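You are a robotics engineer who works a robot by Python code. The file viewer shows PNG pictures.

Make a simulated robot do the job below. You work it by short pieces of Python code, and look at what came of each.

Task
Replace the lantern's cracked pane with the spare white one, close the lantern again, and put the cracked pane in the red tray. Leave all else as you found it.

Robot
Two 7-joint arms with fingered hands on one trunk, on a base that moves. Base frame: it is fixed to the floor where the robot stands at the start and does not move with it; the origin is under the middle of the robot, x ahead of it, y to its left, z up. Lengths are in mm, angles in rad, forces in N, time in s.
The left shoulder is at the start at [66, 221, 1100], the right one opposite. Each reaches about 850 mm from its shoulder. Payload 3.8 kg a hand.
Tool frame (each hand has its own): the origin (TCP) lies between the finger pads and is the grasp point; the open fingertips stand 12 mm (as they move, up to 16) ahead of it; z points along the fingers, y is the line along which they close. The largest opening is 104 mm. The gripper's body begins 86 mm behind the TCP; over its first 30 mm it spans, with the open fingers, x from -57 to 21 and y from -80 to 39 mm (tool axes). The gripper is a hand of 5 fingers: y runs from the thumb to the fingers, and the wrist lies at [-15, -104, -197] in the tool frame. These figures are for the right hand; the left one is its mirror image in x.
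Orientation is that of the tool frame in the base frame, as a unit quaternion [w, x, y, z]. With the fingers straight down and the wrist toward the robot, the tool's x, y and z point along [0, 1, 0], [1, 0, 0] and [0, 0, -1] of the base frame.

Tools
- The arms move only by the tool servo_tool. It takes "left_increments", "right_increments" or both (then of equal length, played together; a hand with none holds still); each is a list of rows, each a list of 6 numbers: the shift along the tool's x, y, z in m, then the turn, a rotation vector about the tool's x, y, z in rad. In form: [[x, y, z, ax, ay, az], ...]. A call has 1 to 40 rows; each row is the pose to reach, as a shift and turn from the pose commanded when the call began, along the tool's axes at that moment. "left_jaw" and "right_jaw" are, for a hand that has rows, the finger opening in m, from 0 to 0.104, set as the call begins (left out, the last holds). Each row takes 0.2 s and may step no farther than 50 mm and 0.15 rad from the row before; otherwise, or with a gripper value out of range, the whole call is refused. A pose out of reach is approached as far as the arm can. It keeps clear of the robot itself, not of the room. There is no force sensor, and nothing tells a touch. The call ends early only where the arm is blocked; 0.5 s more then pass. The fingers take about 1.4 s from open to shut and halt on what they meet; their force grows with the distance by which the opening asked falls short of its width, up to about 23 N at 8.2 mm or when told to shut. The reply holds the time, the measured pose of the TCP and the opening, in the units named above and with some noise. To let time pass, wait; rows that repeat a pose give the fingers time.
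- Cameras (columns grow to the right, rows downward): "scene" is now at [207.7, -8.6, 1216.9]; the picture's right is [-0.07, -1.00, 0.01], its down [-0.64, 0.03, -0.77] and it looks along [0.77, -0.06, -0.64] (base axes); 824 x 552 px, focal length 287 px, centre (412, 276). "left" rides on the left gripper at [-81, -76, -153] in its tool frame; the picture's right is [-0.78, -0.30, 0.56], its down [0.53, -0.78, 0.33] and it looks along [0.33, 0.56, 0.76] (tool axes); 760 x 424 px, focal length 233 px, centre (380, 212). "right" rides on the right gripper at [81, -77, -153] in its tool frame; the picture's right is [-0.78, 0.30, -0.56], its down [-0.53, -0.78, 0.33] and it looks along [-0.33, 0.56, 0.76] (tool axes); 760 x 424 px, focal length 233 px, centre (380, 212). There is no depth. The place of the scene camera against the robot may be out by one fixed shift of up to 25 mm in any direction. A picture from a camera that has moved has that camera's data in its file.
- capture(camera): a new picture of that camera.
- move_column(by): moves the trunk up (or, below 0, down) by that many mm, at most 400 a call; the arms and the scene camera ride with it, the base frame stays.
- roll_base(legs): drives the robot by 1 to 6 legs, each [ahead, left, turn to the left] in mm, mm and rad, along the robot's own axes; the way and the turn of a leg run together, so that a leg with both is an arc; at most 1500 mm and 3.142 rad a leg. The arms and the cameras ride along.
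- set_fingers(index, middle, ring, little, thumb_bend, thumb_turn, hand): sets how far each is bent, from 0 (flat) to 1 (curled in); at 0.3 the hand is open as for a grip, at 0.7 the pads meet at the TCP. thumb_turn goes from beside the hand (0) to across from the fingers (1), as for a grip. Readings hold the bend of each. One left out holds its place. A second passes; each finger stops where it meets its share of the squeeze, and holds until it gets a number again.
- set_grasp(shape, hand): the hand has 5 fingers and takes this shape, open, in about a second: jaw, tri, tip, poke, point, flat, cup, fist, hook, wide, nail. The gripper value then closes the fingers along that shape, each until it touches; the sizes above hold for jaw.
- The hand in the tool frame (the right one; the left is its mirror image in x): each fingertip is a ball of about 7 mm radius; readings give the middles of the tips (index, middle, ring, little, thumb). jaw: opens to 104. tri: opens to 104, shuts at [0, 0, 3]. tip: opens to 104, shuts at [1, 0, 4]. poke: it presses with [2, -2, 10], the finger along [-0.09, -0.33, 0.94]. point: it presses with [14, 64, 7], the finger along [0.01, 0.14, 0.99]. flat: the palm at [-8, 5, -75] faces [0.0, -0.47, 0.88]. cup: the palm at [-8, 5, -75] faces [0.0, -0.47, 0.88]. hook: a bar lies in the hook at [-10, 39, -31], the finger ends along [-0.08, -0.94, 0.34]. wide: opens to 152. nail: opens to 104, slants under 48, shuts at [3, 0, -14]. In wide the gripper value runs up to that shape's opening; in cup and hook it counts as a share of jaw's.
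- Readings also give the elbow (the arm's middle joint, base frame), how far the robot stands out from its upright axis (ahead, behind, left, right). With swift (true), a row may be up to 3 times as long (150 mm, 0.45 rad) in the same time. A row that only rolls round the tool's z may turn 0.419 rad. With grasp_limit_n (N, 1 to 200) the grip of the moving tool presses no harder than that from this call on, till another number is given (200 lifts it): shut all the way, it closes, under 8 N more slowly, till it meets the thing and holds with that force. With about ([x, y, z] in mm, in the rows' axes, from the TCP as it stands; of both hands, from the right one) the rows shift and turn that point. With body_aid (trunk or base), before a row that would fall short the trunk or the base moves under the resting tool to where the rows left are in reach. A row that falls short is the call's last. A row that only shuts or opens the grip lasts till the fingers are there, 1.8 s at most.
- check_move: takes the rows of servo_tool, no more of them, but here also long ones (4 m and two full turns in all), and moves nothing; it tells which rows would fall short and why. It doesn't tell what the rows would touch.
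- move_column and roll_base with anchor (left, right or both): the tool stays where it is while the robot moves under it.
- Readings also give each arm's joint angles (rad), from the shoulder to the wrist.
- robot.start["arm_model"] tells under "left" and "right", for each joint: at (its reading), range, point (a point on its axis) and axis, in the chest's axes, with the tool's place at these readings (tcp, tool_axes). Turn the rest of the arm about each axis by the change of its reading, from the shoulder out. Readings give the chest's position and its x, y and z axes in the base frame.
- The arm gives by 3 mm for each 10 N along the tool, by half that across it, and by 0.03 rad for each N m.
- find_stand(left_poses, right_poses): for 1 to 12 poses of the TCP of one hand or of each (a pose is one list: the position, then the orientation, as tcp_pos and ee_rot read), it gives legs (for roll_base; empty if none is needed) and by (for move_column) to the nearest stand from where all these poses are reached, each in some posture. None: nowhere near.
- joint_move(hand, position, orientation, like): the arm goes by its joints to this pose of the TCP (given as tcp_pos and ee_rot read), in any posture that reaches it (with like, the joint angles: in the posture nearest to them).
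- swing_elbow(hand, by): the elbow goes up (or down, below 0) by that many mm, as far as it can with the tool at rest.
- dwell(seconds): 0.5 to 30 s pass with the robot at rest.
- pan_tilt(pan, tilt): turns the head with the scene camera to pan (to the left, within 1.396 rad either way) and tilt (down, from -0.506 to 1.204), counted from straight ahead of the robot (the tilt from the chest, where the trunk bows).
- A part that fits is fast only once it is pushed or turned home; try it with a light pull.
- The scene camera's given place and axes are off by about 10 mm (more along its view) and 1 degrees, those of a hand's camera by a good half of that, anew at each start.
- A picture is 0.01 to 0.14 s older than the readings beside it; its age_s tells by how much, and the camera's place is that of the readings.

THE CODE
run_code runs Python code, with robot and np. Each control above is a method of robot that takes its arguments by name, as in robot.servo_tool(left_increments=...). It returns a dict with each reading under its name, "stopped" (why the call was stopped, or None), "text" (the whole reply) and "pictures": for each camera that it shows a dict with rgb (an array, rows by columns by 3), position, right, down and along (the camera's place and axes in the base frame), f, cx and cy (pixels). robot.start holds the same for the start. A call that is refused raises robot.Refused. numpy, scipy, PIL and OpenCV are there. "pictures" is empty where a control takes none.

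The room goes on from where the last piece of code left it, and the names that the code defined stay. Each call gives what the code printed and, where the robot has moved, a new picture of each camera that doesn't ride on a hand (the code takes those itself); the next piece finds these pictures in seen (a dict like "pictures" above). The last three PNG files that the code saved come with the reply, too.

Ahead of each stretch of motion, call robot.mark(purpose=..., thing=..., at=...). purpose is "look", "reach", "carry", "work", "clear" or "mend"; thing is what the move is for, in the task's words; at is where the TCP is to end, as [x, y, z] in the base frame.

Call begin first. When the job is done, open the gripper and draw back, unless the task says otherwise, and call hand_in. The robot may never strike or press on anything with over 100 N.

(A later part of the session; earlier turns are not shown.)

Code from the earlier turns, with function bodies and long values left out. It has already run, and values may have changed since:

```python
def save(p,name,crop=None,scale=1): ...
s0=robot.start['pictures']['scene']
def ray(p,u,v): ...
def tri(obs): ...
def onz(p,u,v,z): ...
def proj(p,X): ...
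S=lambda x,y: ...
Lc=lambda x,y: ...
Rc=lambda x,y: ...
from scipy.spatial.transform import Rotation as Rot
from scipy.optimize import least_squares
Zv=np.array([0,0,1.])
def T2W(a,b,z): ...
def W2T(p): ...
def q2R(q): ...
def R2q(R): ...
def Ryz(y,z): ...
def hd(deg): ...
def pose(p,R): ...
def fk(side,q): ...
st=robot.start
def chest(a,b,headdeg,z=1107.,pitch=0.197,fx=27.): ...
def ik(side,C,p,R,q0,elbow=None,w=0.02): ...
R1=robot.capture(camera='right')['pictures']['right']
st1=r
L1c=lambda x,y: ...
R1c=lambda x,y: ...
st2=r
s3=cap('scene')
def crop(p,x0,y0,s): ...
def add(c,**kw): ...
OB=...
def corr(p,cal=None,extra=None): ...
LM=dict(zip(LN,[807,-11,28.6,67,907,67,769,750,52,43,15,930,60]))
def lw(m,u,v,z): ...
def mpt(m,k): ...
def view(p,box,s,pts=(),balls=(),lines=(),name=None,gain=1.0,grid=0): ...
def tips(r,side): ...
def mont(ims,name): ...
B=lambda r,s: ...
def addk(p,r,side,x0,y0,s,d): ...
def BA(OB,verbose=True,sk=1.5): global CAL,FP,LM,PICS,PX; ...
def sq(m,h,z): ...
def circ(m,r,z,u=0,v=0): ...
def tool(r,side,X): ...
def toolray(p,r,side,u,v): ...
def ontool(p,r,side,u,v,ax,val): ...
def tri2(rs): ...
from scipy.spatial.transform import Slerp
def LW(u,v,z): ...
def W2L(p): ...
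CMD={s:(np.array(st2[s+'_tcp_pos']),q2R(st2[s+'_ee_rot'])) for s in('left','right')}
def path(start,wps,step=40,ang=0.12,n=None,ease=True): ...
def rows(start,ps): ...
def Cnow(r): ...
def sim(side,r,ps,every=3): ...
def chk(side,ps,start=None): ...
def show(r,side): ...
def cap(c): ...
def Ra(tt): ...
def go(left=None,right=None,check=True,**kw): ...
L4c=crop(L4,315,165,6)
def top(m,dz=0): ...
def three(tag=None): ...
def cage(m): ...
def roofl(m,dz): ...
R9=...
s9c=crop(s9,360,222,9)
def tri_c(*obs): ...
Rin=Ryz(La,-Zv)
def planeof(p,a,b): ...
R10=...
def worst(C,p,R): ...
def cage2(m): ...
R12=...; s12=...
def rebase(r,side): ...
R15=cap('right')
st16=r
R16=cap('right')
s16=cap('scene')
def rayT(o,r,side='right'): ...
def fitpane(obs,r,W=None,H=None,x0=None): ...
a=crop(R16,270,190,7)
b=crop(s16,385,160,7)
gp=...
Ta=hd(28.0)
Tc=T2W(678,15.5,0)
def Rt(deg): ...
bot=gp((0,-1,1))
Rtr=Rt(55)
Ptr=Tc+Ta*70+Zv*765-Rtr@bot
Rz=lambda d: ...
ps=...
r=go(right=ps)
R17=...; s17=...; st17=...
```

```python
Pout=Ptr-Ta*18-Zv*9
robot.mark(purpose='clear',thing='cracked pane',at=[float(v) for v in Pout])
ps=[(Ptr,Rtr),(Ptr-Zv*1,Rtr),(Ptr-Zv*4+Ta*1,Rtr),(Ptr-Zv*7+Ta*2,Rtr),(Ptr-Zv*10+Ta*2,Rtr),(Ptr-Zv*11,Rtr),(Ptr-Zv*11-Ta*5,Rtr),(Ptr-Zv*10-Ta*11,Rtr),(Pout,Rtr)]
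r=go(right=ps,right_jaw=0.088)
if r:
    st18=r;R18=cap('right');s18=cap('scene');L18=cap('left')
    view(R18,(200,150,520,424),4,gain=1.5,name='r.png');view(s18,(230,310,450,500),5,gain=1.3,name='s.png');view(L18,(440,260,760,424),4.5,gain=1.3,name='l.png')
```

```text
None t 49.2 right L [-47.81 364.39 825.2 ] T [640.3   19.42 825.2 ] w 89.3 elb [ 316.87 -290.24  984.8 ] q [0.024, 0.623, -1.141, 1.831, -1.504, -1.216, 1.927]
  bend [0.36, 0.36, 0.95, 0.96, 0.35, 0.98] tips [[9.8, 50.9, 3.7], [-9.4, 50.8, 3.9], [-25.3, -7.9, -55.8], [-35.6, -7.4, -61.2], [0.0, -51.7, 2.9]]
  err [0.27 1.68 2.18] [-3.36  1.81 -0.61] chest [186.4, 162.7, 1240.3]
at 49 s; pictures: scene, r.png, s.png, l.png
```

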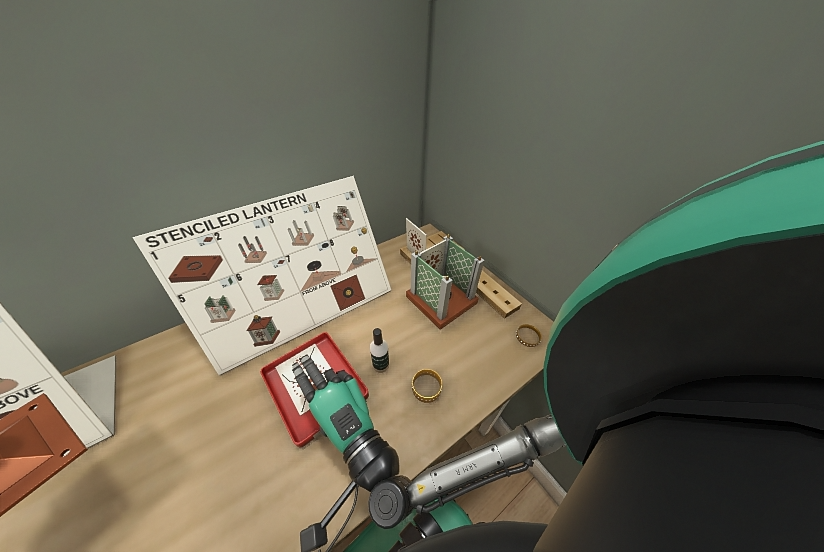

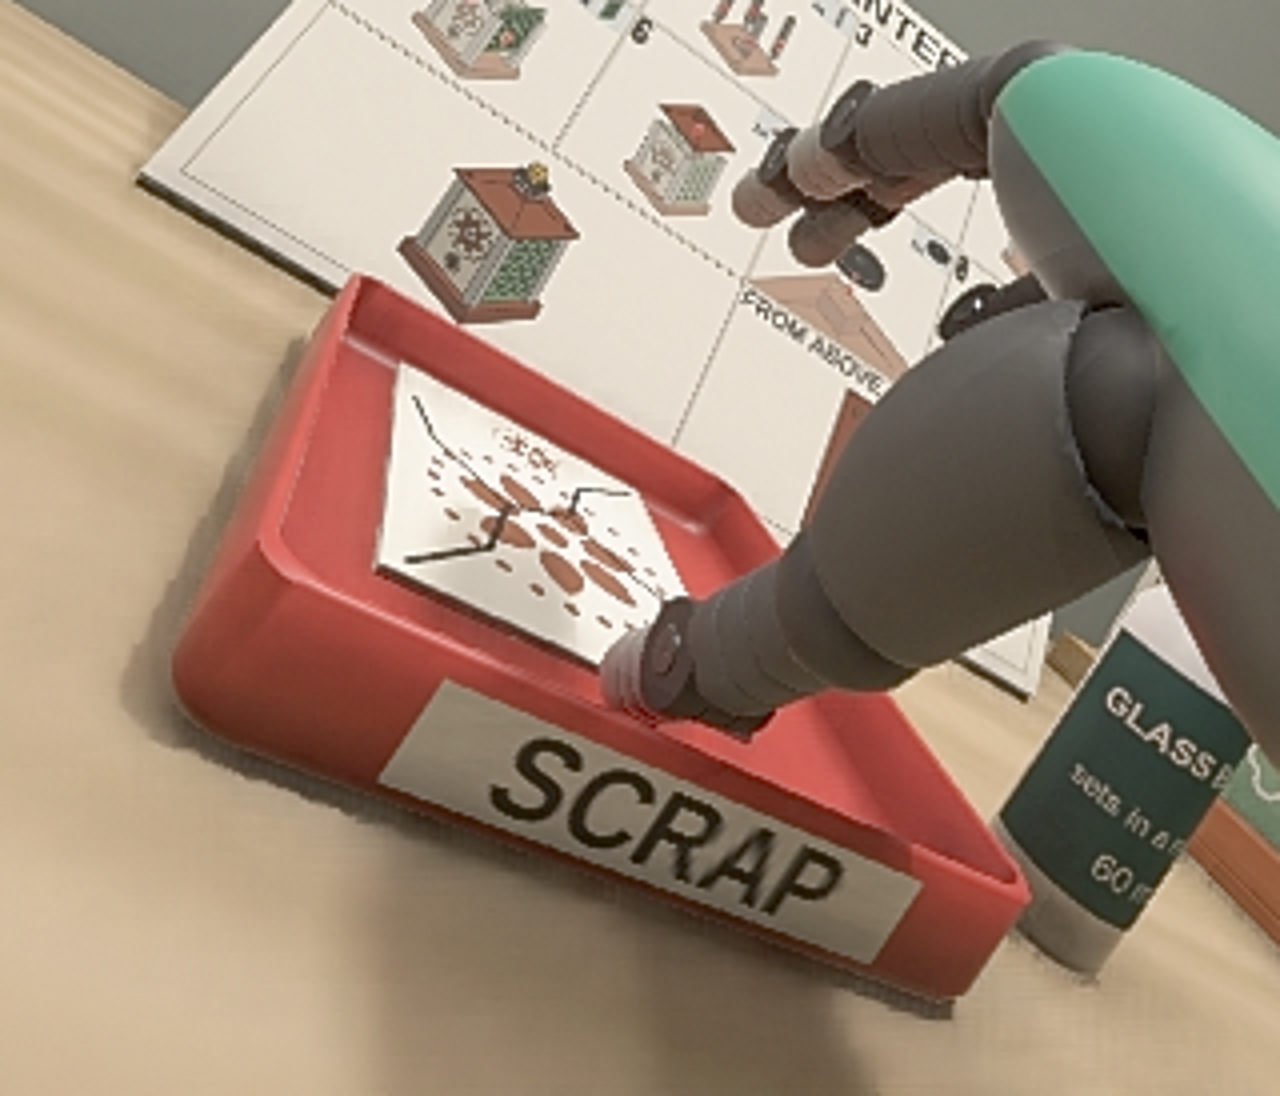

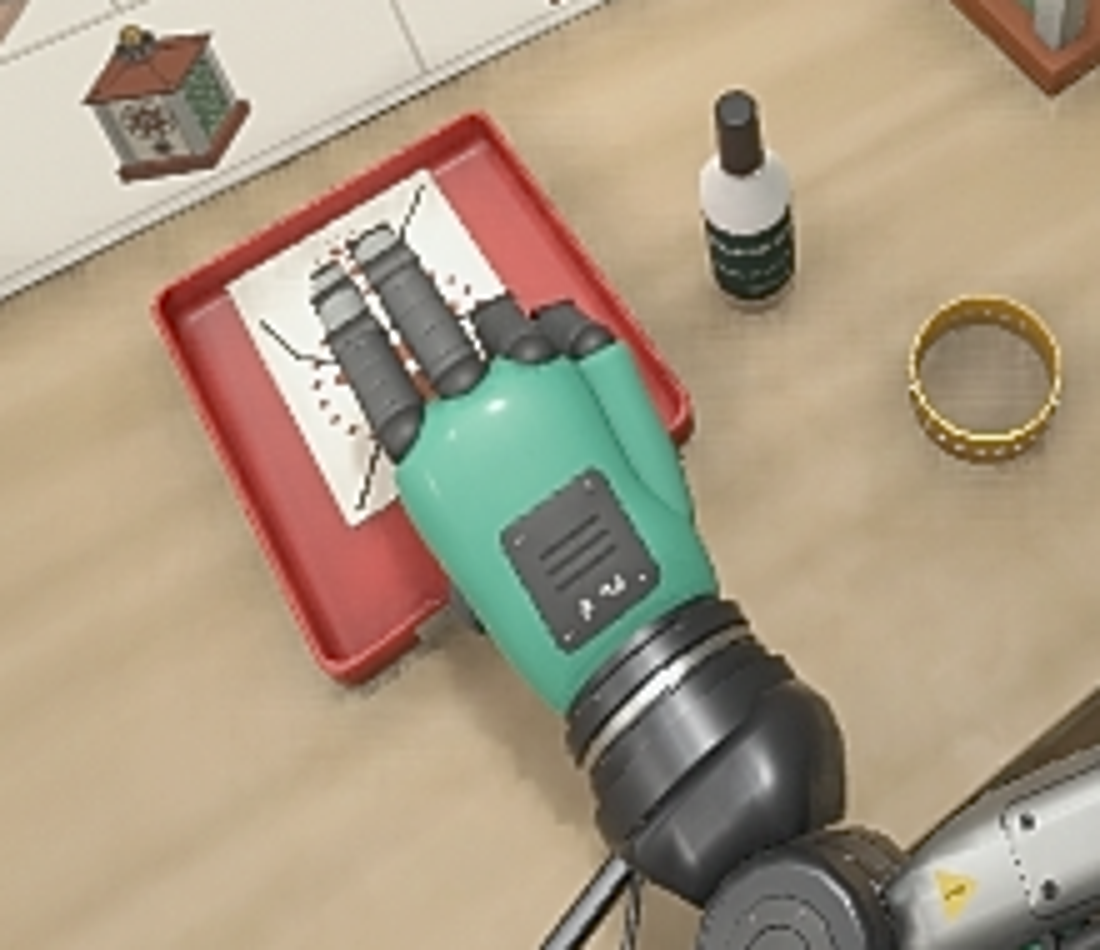

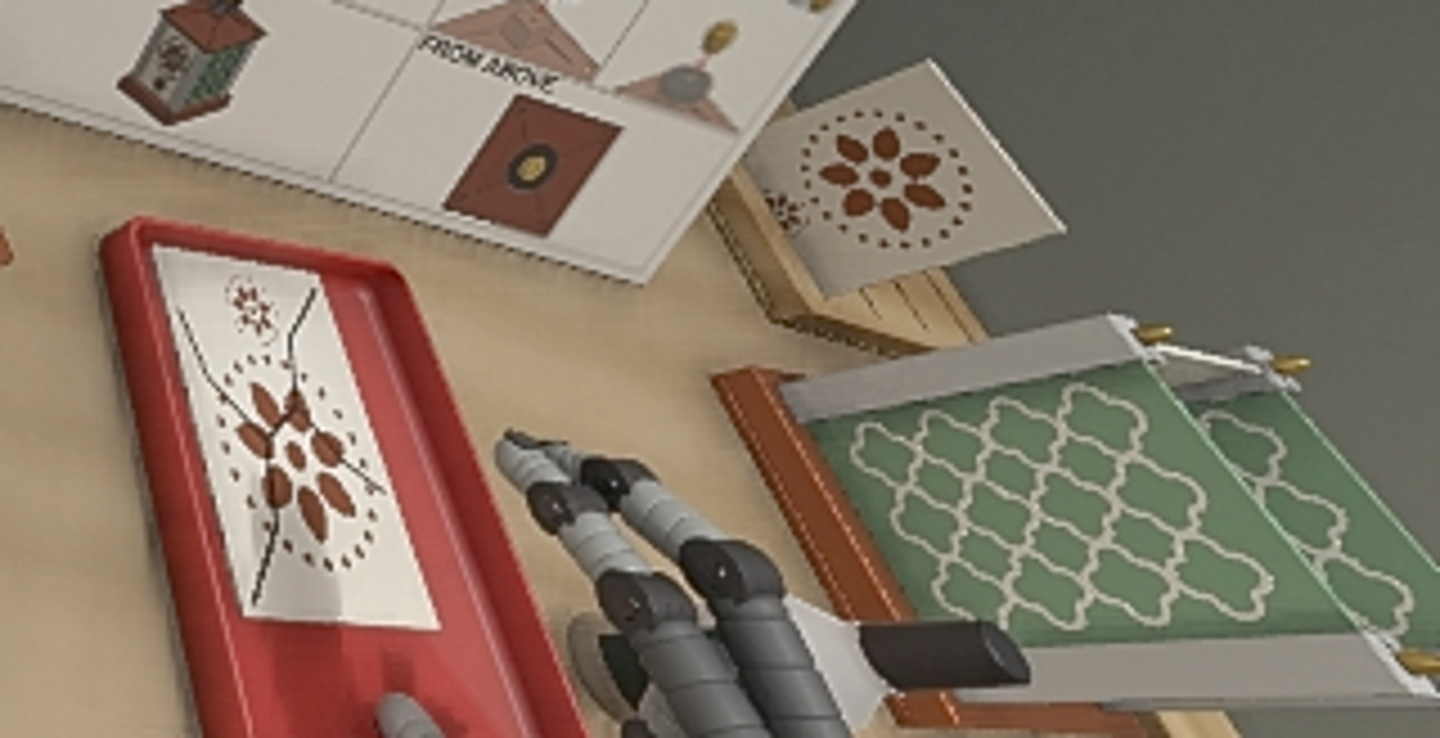

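```python
Mc=q2R(st1['right_ee_rot']).T@np.column_stack([corr(R1)[k] for k in('right','down','along')]);pc=tool(st1,'right',corr(R1)['position'])
def cambox(p,R,w=21,h=21,d0=2,d1=-25):
    return [p+R@(pc+Mc@np.array([a*w,b*h,c])) for c in(d0,d1) for a,b in[(-1,-1),(1,-1),(1,1),(-1,1)]]
def boxl(r):
    c=cambox(np.array(r['right_tcp_pos']),q2R(r['right_ee_rot']))
    return [c[:4]+c[:1],c[4:]+c[4:5]]+[[c[i],c[i+4]] for i in range(4)]
mont([view(s0,(530,145,620,230),5,lines=boxl(st),gain=1.6),view(s3,(180,75,270,160),5,lines=boxl(st2),gain=1.6),view(s17,(275,490,345,552),6,lines=boxl(st17),gain=1.6)],'s.png')
a=crop(L18,440,260,4.5);b=crop(s16,385,160,7);c=crop(s12,385,195,8)
print('far',W2T(tri_c(a(931,60),b(149,406),c(171,185),L4c(446,62),s9c(137,89),L1c(106,256))[0]),'near',W2T(tri_c(a(1064,231),b(287,524),c(330,320),L4c(535,290),s9c(304,256),L1c(334,310))[0]))
```

```text
far [ 914.02 -369.82  889.45] near [ 824.04 -369.42  889.11]
at 49 s; pictures: s.png
```

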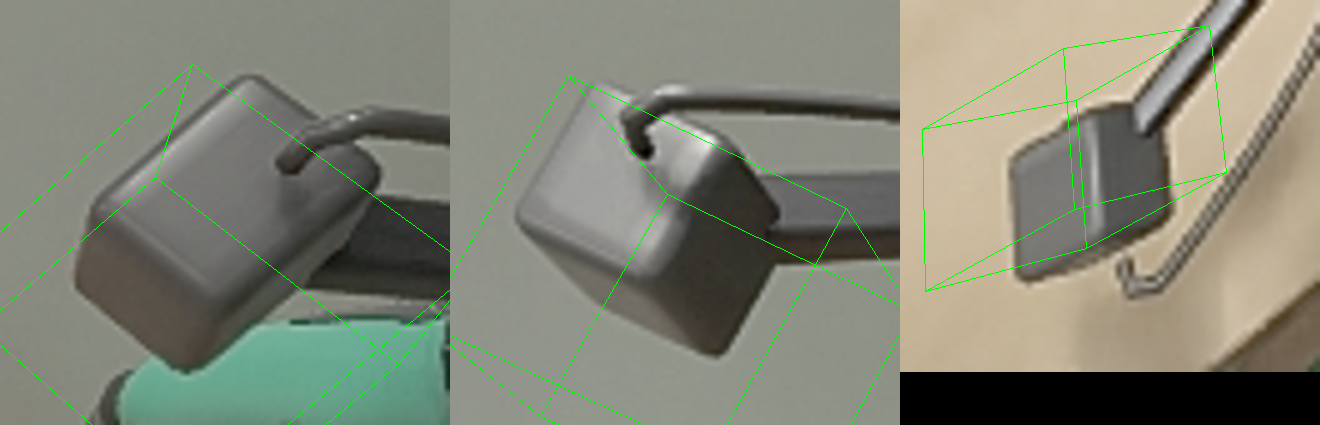

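```python
Sd=hd(24.3);Sn=np.cross(Sd,Zv);LEAN=np.radians(8)
Rsp=Ryz(Sn,-Zv*np.cos(LEAN)+Sd*np.sin(LEAN))
Psp=T2W(868.5,-369.6,875)
def mix(Ra_,Rb_,f): return Slerp([0,1],Rot.from_matrix([Ra_,Rb_]))(f).as_matrix()
ps=path(CMD['right'],[(Pout+Ta*10+Zv*45,Rt(48)),(T2W(712,-40,960),Rz(-12)@Rt(16)),(T2W(790,-235,985),mix(Rin,Rsp,.62)),(T2W(860,-360,958),Rsp),(Psp+Zv*40,Rsp)],step=45,ang=0.135)
sim('right',r,ps,3);print(len(ps))
robot.mark(purpose='reach',thing='spare white pane',at=[float(v) for v in Psp])
r=go(right=ps,right_jaw=0.030)
if r:
    st19=r;R19=cap('right');s19=cap('scene');L19=cap('left')
    spl=[[T2W(914,-369.8,889.4),T2W(824,-369.4,889.2),T2W(824,-369.4,780),T2W(914,-369.8,780),T2W(914,-369.8,889.4)]]
    view(R19,(230,150,480,400),5,gain=1.5,lines=spl,balls=[B(r,'right')[i] for i in (0,1,4)],name='r.png')
    view(s19,(340,120,520,335),5.5,gain=1.3,lines=spl,name='s.png')
```

```text
0 0.0 [0.02, 0.66, -1.11, 1.95, -1.4, -1.19, 1.82] tcp [644.  19. 846.] elb [ 318. -302.  991.] wr [426.  -9. 887.]
3 0.0 [0.13, 0.7, -0.9, 2.31, -0.68, -1.32, 1.3] tcp [676.  -2. 924.] elb [ 350. -312. 1002.] wr [ 481.  -11. 1033.]
6 0.0 [0.32, 0.63, -0.64, 2.3, -0.12, -1.61, 1.06] tcp [716. -46. 962.] elb [ 400. -294. 1007.] wr [ 563.  -33. 1124.]
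9 0.0 [0.36, 0.61, -0.43, 2.19, -0.02, -1.76, 1.13] tcp [ 750. -123.  977.] elb [ 412. -291. 1010.] wr [ 619.  -78. 1153.]
12 0.0 [0.43, 0.61, -0.23, 1.98, 0.06, -1.85, 1.19] tcp [ 782. -216.  985.] elb [ 429. -293. 1021.] wr [ 683. -149. 1174.]
15 0.0 [0.57, 0.58, -0.17, 1.67, -0.01, -1.85, 1.31] tcp [ 822. -298.  980.] elb [ 460. -287. 1038.] wr [ 751. -209. 1172.]
18 0.0 [0.77, 0.52, -0.18, 1.25, -0.13, -1.78, 1.51] tcp [ 860. -360.  958.] elb [ 501. -267. 1064.] wr [ 818. -256. 1151.]
20 0.0 [0.76, 0.5, -0.19, 1.12, -0.14, -1.66, 1.55] tcp [ 868. -370.  915.] elb [ 501. -262. 1060.] wr [ 826. -265. 1108.]
21
None t 53.9 right L [154.06 -35.95 915.6 ] T [ 865.81 -368.09  915.6 ] w 29.0 elb [ 498.9  -252.53 1056.1 ] q [0.745, 0.468, -0.12, 1.141, -0.197, -1.665, 1.51]
  bend [0.59, 0.59, 0.95, 0.96, 0.59, 1.0] tips [[9.2, 22.0, 4.3], [-9.2, 21.8, 4.8], [-24.5, -7.6, -54.8], [-36.0, -8.0, -61.0], [0.0, -22.9, 3.1]]
  err [-3.07  0.26  0.6 ] [0.27 0.42 4.12] chest [186.4, 162.8, 1239.9]
at 54 s; pictures: scene, r.png, s.png
```

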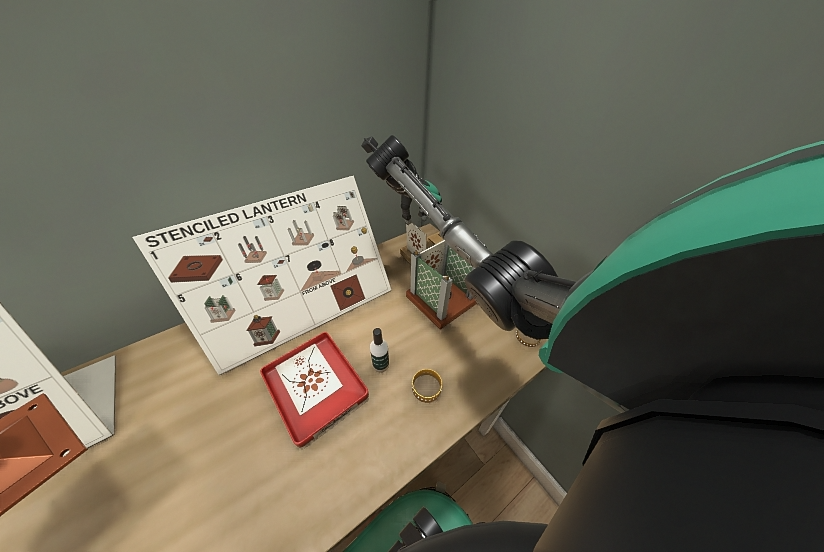

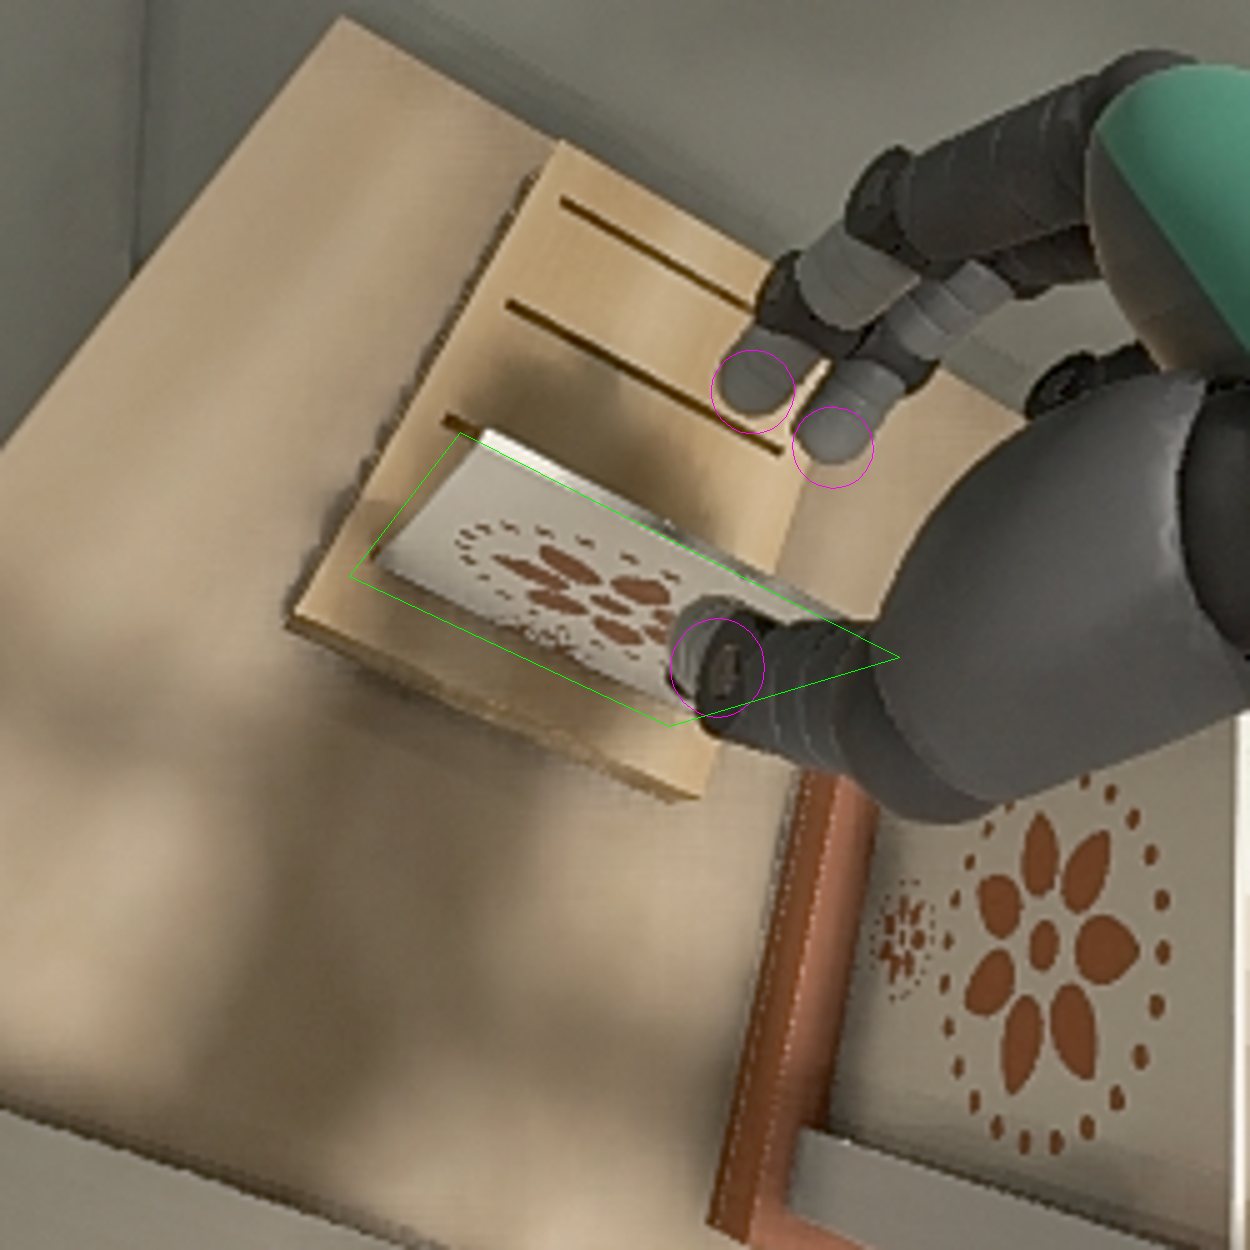

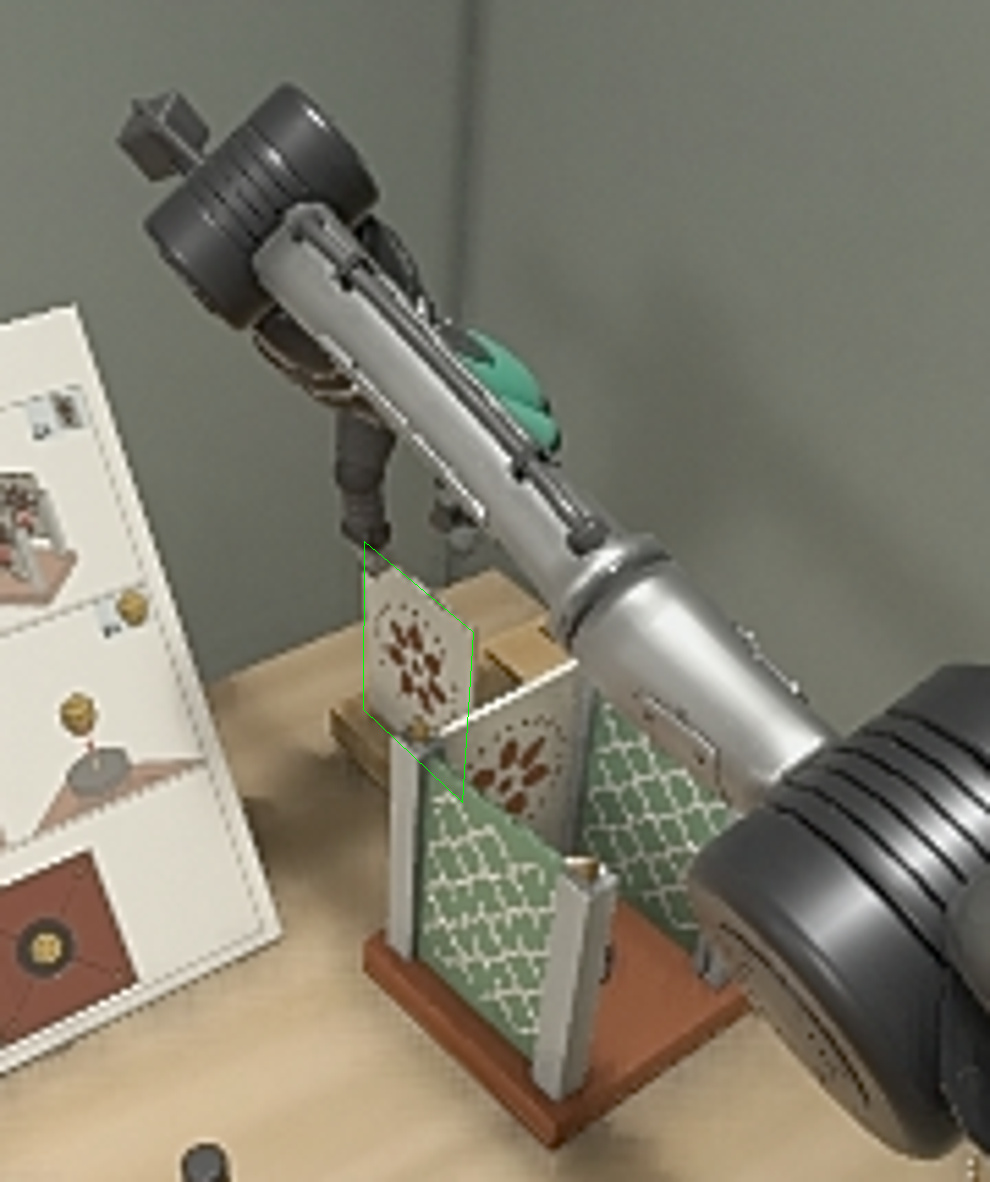

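```python
R19b=cap('right');print(np.array(R19b['position'])-R19['position'],np.abs(R19b['rgb'].astype(int)-R19['rgb']).mean())
add(crop(R19,230,150,5),far=(483,436),rkA=(293,610),rkB=(563,141),rkC=(700,795),s4f=(563,202),s3f=(510,303),tbk=(343,16),btBL=(748,1242),bbBL=(708,1222))
add(s9c,rkA=(106,360),rkB=(513,187),s4f=(481,221),s3f=(380,261),tbk=(420,107),far=(137,89),near=(304,256),bbFL=(418,1174),btFL=(418,1137),btBL=(117,792))
add(L1c,rkA=(187,495),rkB=(463,113),s4f=(451,164),s3f=(379,265),tbk=(335,97))
add(crop(L18,440,260,4.5),rkC=(815,312),far=(931,60),near=(1064,231),bbBL=(711,378),btBL=(750,367),brd=(641,283))
add(crop(R12,260,170,5.5),btBL=(281,77),btFR=(504,763),h1=(587,1074),h2=(651,893))
add(crop(R15,240,170,5.5),btBL=(371,112),bbFL=(80,552),btFL=(97,540),h1=(658,1067),h2=(720,893),h3=(776,744))
add(crop(s12,385,195,8),far=(171,185),near=(330,320),rkA=(120,433),tbk=(357,227),s4f=(427,314),s3f=(348,351),bbFL=(442,1076),btBL=(168,772),h3=(796,699),h2=(884,776))
add(crop(R9,290,245,7),rkA=(698,47),btBL=(303,318),bbFL=(50,820),h2=(628,1122))
OB+=[('bld',R17,450/2,402/2),('btl',R17,674/2,156/2),('brd',R17,922/2,667/2),('bld',R10,174/2,124/2),('brd',R10,638/2,446/2),('btop',R10,855/2,203/2)]
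rk=BA(OB)
```

```text
[0. 0. 0.] 0.8200906156901688
rms 0.3531138598504435 tips 1.072362381301605
{'left': array([  8.45,   5.18, -11.5 ,  -7.65,   2.41,   1.83]), 'right': array([-2.91,  2.62, -0.6 , -0.88,  6.66,  3.12]), 'scene': array([ -4.69,   1.13,  -3.85,   9.98, -11.84,  14.49,   2.5 ,  -3.34,  -8.23])}
sd [0.46 0.5  0.56 1.3  1.21 1.3  0.54 0.52 0.54 1.29 1.41 1.06 1.81 2.04 2.15 1.73 1.47 1.24 1.32 1.58 2.84]
{'cx': (785.6, 0.5), 'cy': (-16.4, 0.3), 'yaw': (27.8, 0.1), 'hr': (63.9, 0.1), 'zr': (916.2, 0.5), 'hb': (65.7, 0.1), 'zb': (782.4, 0.6), 'z0': (762.5, 0.7), 'hp': (50.2, 0.2), 'hy': (42.4, 0.1), 'hc': (16.5, 0.5), 'zc': (933.8, 0.7), 'ho': (57.3, 0.2)}
bld [669.6  492.19 762.81] [813.42 170.19 762.81]
brd [840.38 108.16 763.3 ] [ 809.57 -250.07  763.3 ]
btl [ 805.4   551.67 1025.7 ] [ 961.65  168.   1025.7 ]
btop [ 977.06  169.05 1024.7 ] [ 959.19 -251.35 1024.7 ]
c1 [734.06 -29.01 853.63] [ 655.94 -330.8   853.63]
c2 [743.93 -47.61 839.  ] [ 657.2  -351.82  839.  ]
cf [739.71 -40.26 857.91] [ 656.41 -343.39  857.91]
far [982.44  42.   889.7 ] [ 911.4  -369.19  889.7 ]
h1 [ 732.39 -172.35  781.78] [ 594.98 -460.55  781.78]
h2 [ 770.55 -156.35  781.8 ] [ 636.33 -461.82  781.8 ]
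h3 [ 808.69 -140.55  781.73] [ 677.59 -463.25  781.73]
h4 [ 848.17 -124.63  780.49] [ 720.12 -465.14  780.49]
near [901.66   4.67 889.24] [ 822.41 -369.66  889.24]
rkA [987.25  59.11 780.39] [ 922.87 -355.62  780.39]
rkB [1050.05  -86.28  782.29] [ 919.72 -513.96  782.29]
rkC [885.39  13.72 781.72] [ 811.35 -354.68  781.72]
s3f [1017.56  -35.37  782.68] [ 911.27 -454.16  782.68]
s4f [1034.06  -72.02  782.21] [ 911.09 -494.35  782.21]
tbk [1127.26  -68.18  760.72] [ 997.49 -529.51  760.72]
tc [ 615.13 -300.82  754.88] [ 435.   -528.82  754.88]
  out pyFR 0 [-1.3   0.68]
  out roofFL 2 [ 0.01 -1.34]
  out pyFR 2 [0.96 1.65]
  out poFL 2 [-0.33  1.44]
  out btFR 4 [-0.53  1.52]
  out bld 8 [-1.75 -0.  ]
at 54 s; pictures: none, as the robot has not moved
```

```python
c=crop(R19,230,150,5)
for xy in [(372,556),(380,558),(660,692),(447,420)]:
    o=c(*xy);print(W2T(onz(corr(R19),o[1],o[2],782)))
o=c(483,436);print('top',W2T(onz(corr(R19),o[1],o[2],889.6)))
Psp=T2W(867,-373.2,875.5)
r=go(right=[(Psp+Zv*z,Rsp) for z in (30,15,4,0)])
st20=r;R20=cap('right')
r=go(right=[CMD['right']],right_jaw=0.0,grasp_limit_n=14)
st21=r;R21=cap('right');s21=cap('scene');L21=cap('left')
mont([view(R20,(260,180,450,350),4,gain=1.5),view(R21,(260,180,450,350),4,gain=1.5)],'r.png')
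view(L21,(570,220,710,350),8,gain=1.5,name='l.png')
```

```text
[ 912.2  -374.79  782.  ]
[ 910.26 -375.18  782.  ]
[ 830.55 -374.47  782.  ]
[ 911.37 -415.26  782.  ]
top [ 911.   -369.83  889.6 ]
None t 55.0 right L [156.49 -40.75 877.5 ] T [ 868.53 -372.73  877.5 ] w 29.0 elb [ 497.23 -253.53 1047.8 ] q [0.723, 0.45, -0.12, 1.058, -0.208, -1.569, 1.548]
  bend [0.59, 0.59, 0.95, 0.96, 0.59, 1.0] tips [[9.2, 22.0, 4.3], [-9.2, 21.8, 4.8], [-24.5, -7.6, -54.8], [-36.0, -8.0, -61.0], [0.0, -22.9, 3.1]]
  err [1.2  1.06 2.  ] [0.27 0.42 4.12] chest [186.5, 162.6, 1239.9]
None t 56.7 right L [156.49 -40.97 877.5 ] T [ 868.54 -372.96  877.5 ] w 0.0 elb [ 497.23 -253.53 1047.8 ] q [0.723, 0.45, -0.12, 1.059, -0.208, -1.569, 1.548]
  bend [0.69, 0.7, 0.96, 0.98, 0.7, 1.0] tips [[9.4, 6.0, 4.3], [-9.3, 7.6, 3.5], [-26.0, -6.7, -56.3], [-36.0, -8.1, -64.6], [-0.1, -7.2, 3.1]]
  err [1.3  0.86 2.  ] [0.27 0.42 4.12] chest [186.7, 162.6, 1239.9]
at 57 s; pictures: scene, r.png, l.png
```

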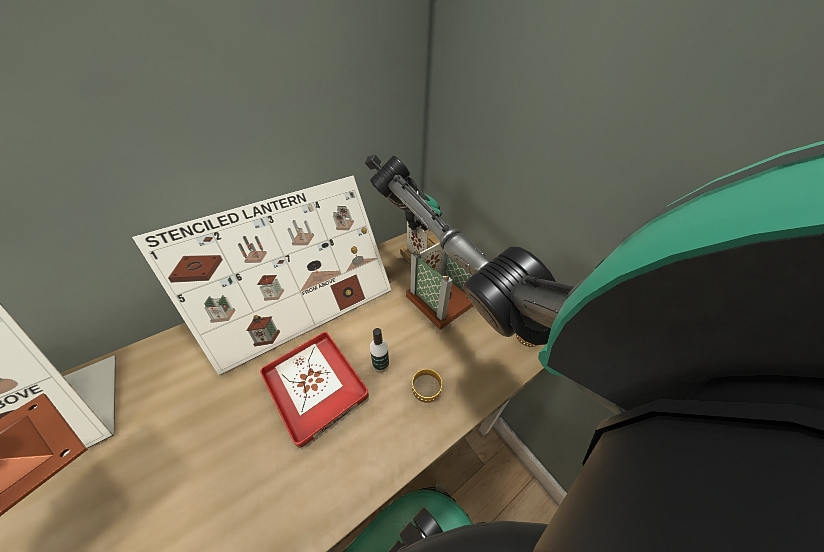

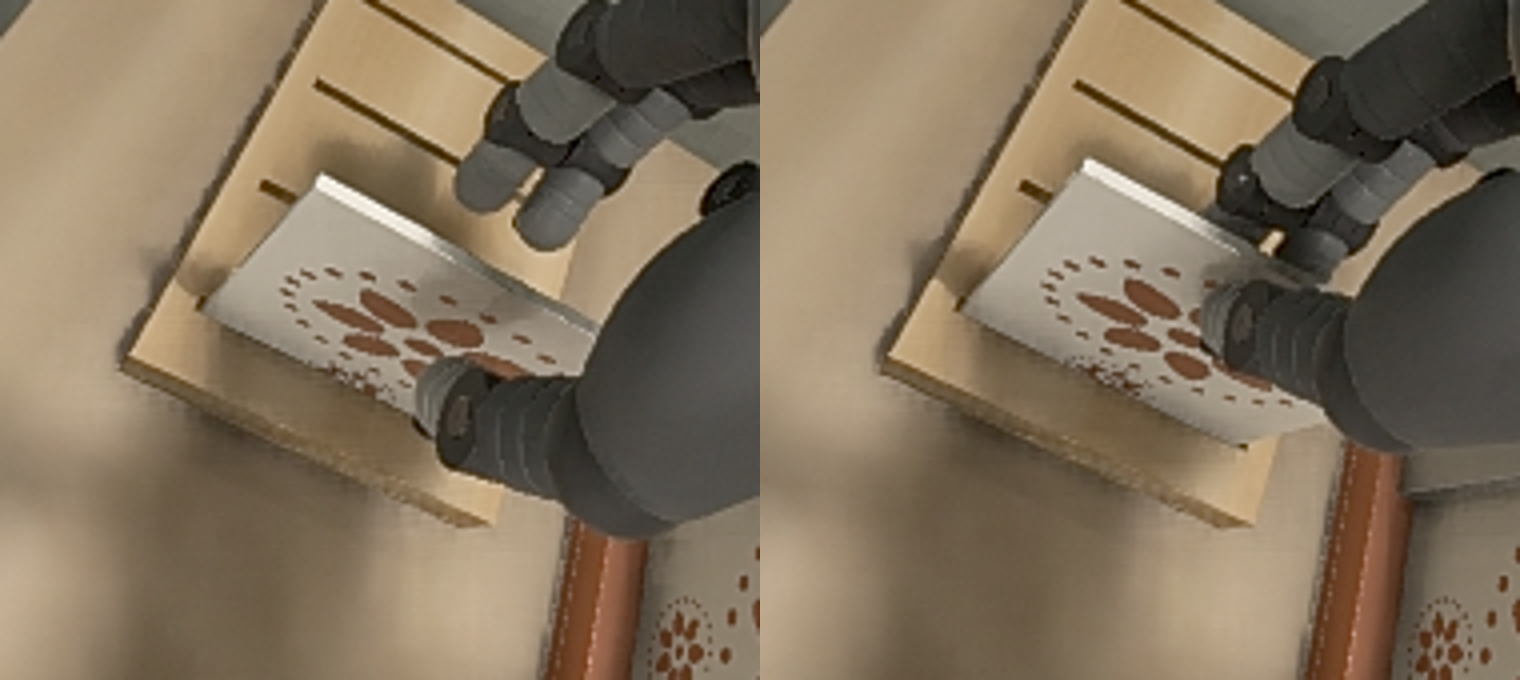

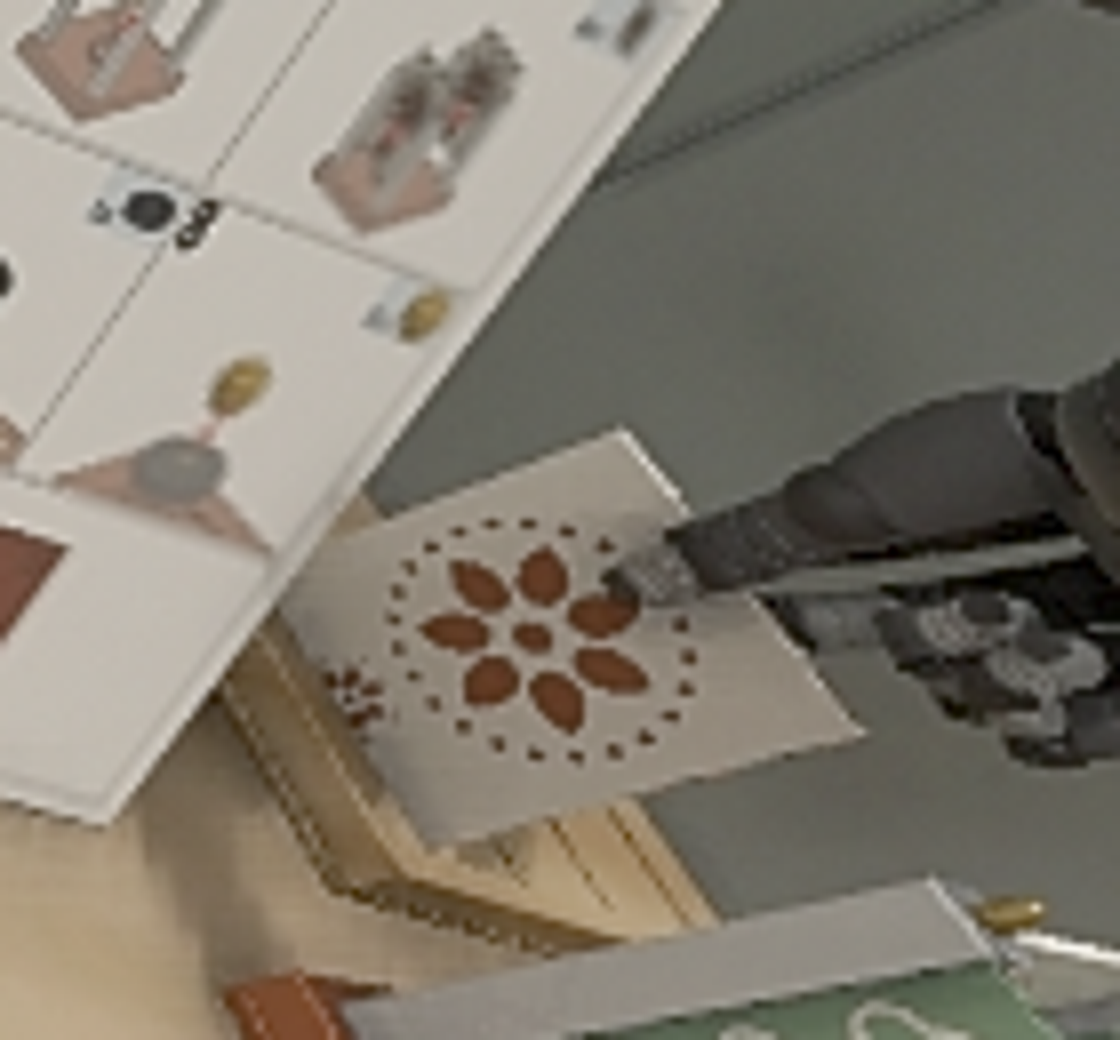

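```python
La=hd(LM['yaw']);Lb=hd(LM['yaw']+90);LM1=dict(LM)
# keep the earlier lantern frame LM0 for robot coordinates; note the shift of the new fit
print('new fit centre in old frame',W2L(lw(LM,0,0,LM['zr'])))
Rin8=Rz(LM['yaw']+90-24.3)@Rsp
P0=CMD['right'][0]
Pab=LW(-51.5,1.5,1046)
lift=[(P0+Zv*z,Rsp) for z in (3,10,20,34)]
ps=lift+path(lift[-1],[(P0+Zv*120-Sd*8,Rsp),(T2W(835,-365,1052),mix(Rsp,Rin8,.1)),(T2W(740,-350,1056),mix(Rsp,Rin8,.6)),(Pab+Zv*6,Rin8)],step=38,ang=0.12)+[(Pab,Rin8)]
sim('right',r,ps,3);print(len(ps),chk('right',ps))
print([W2T(p+Rz(0)@R@Rsp.T@(-Sd*45-Zv*113)).round().tolist() for p,R in ps])
```

```text
new fit centre in old frame [ -1.76   0.82 916.24]
0 0.0 [0.72, 0.45, -0.12, 1.06, -0.21, -1.57, 1.55] tcp [ 867. -373.  878.] elb [ 497. -250. 1048.] wr [ 825. -268. 1072.]
3 0.0 [0.74, 0.47, -0.11, 1.12, -0.2, -1.64, 1.51] tcp [ 867. -373.  910.] elb [ 500. -254. 1053.] wr [ 825. -268. 1103.]
6 0.0 [0.81, 0.51, -0.1, 1.27, -0.19, -1.83, 1.41] tcp [ 859. -373.  993.] elb [ 509. -265. 1071.] wr [ 817. -269. 1186.]
9 0.0 [0.7, 0.61, -0.02, 1.61, -0.03, -1.92, 1.16] tcp [ 822. -362. 1053.] elb [ 481. -295. 1063.] wr [ 754. -272. 1246.]
12 0.0 [0.48, 0.67, 0.15, 1.85, 0.17, -1.86, 0.93] tcp [ 786. -355. 1055.] elb [ 437. -318. 1044.] wr [ 694. -291. 1249.]
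15 0.0 [0.3, 0.68, 0.36, 2.01, 0.4, -1.79, 0.66] tcp [ 750. -351. 1056.] elb [ 397. -329. 1030.] wr [ 642. -318. 1249.]
18 0.0 [0.16, 0.65, 0.56, 2.09, 0.64, -1.76, 0.36] tcp [ 712. -347. 1055.] elb [ 365. -329. 1019.] wr [ 600. -349. 1249.]
21 0.0 [0.07, 0.62, 0.73, 2.12, 0.88, -1.79, 0.05] tcp [ 673. -344. 1053.] elb [ 342. -327. 1011.] wr [ 566. -380. 1247.]
24 0.0 [0.04, 0.59, 0.78, 2.12, 0.96, -1.81, -0.07] tcp [ 658. -343. 1046.] elb [ 333. -324. 1007.] wr [ 557. -391. 1239.]
25 every row is in reach
[[822.0, -373.0, 766.0], [822.0, -373.0, 772.0], [822.0, -373.0, 782.0], [822.0, -373.0, 796.0], [821.0, -373.0, 815.0], [819.0, -374.0, 848.0], [814.0, -373.0, 880.0], [804.0, -373.0, 917.0], [790.0, -372.0, 939.0], [779.0, -373.0, 940.0], [768.0, -375.0, 941.0], [758.0, -378.0, 942.0], [749.0, -380.0, 942.0], [740.0, -382.0, 943.0], [731.0, -384.0, 943.0], [722.0, -386.0, 943.0], [713.0, -387.0, 943.0], [705.0, -388.0, 943.0], [696.0, -389.0, 942.0], [688.0, -389.0, 942.0], [679.0, -389.0, 941.0], [671.0, -389.0, 940.0], [664.0, -388.0, 939.0], [661.0, -388.0, 939.0], [661.0, -388.0, 933.0]]
at 57 s; pictures: scene
```

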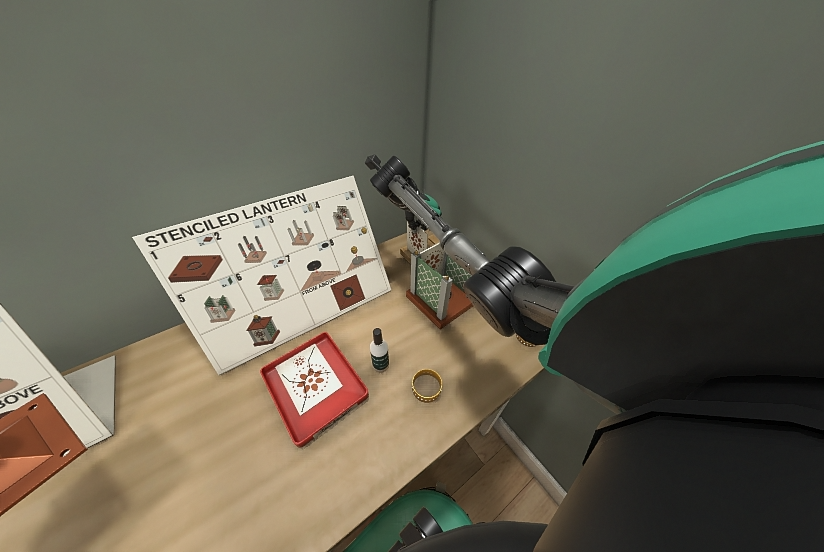

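```python
robot.mark(purpose='carry',thing='spare white pane',at=[float(v) for v in LW(-51.5,1.5,897)])
r=go(right=ps)
if r:
    st22=r;R22=cap('right');s22=cap('scene');L22=cap('left')
    view(R22,(270,190,450,360),7,gain=1.5,lines=cage2(LM),name='r.png')
    view(s22,(385,180,510,335),8,gain=1.3,lines=cage2(LM),name='s.png')
    view(L22,(600,280,760,424),8,gain=1.5,name='l.png')
```

```text
None t 62.2 right L [ -52.24    2.06 1047.  ] T [ 657.6  -342.44 1047.  ] w 0.0 elb [ 317.69 -340.28 1021.7 ] q [-0.047, 0.67, 0.782, 2.115, 1.04, -1.737, -0.017]
  bend [0.7, 0.7, 1.0, 1.0, 0.7, 1.0] tips [[10.0, 4.8, 4.0], [-9.6, 6.7, 3.1], [-25.3, -4.3, -65.1], [-37.1, -5.6, -70.4], [0.7, -5.8, 3.3]]
  err [-0.96  0.22  1.  ] [3.41 5.43 2.49] chest [186.5, 162.6, 1240.0]
at 62 s; pictures: scene, r.png, s.png, l.png
```

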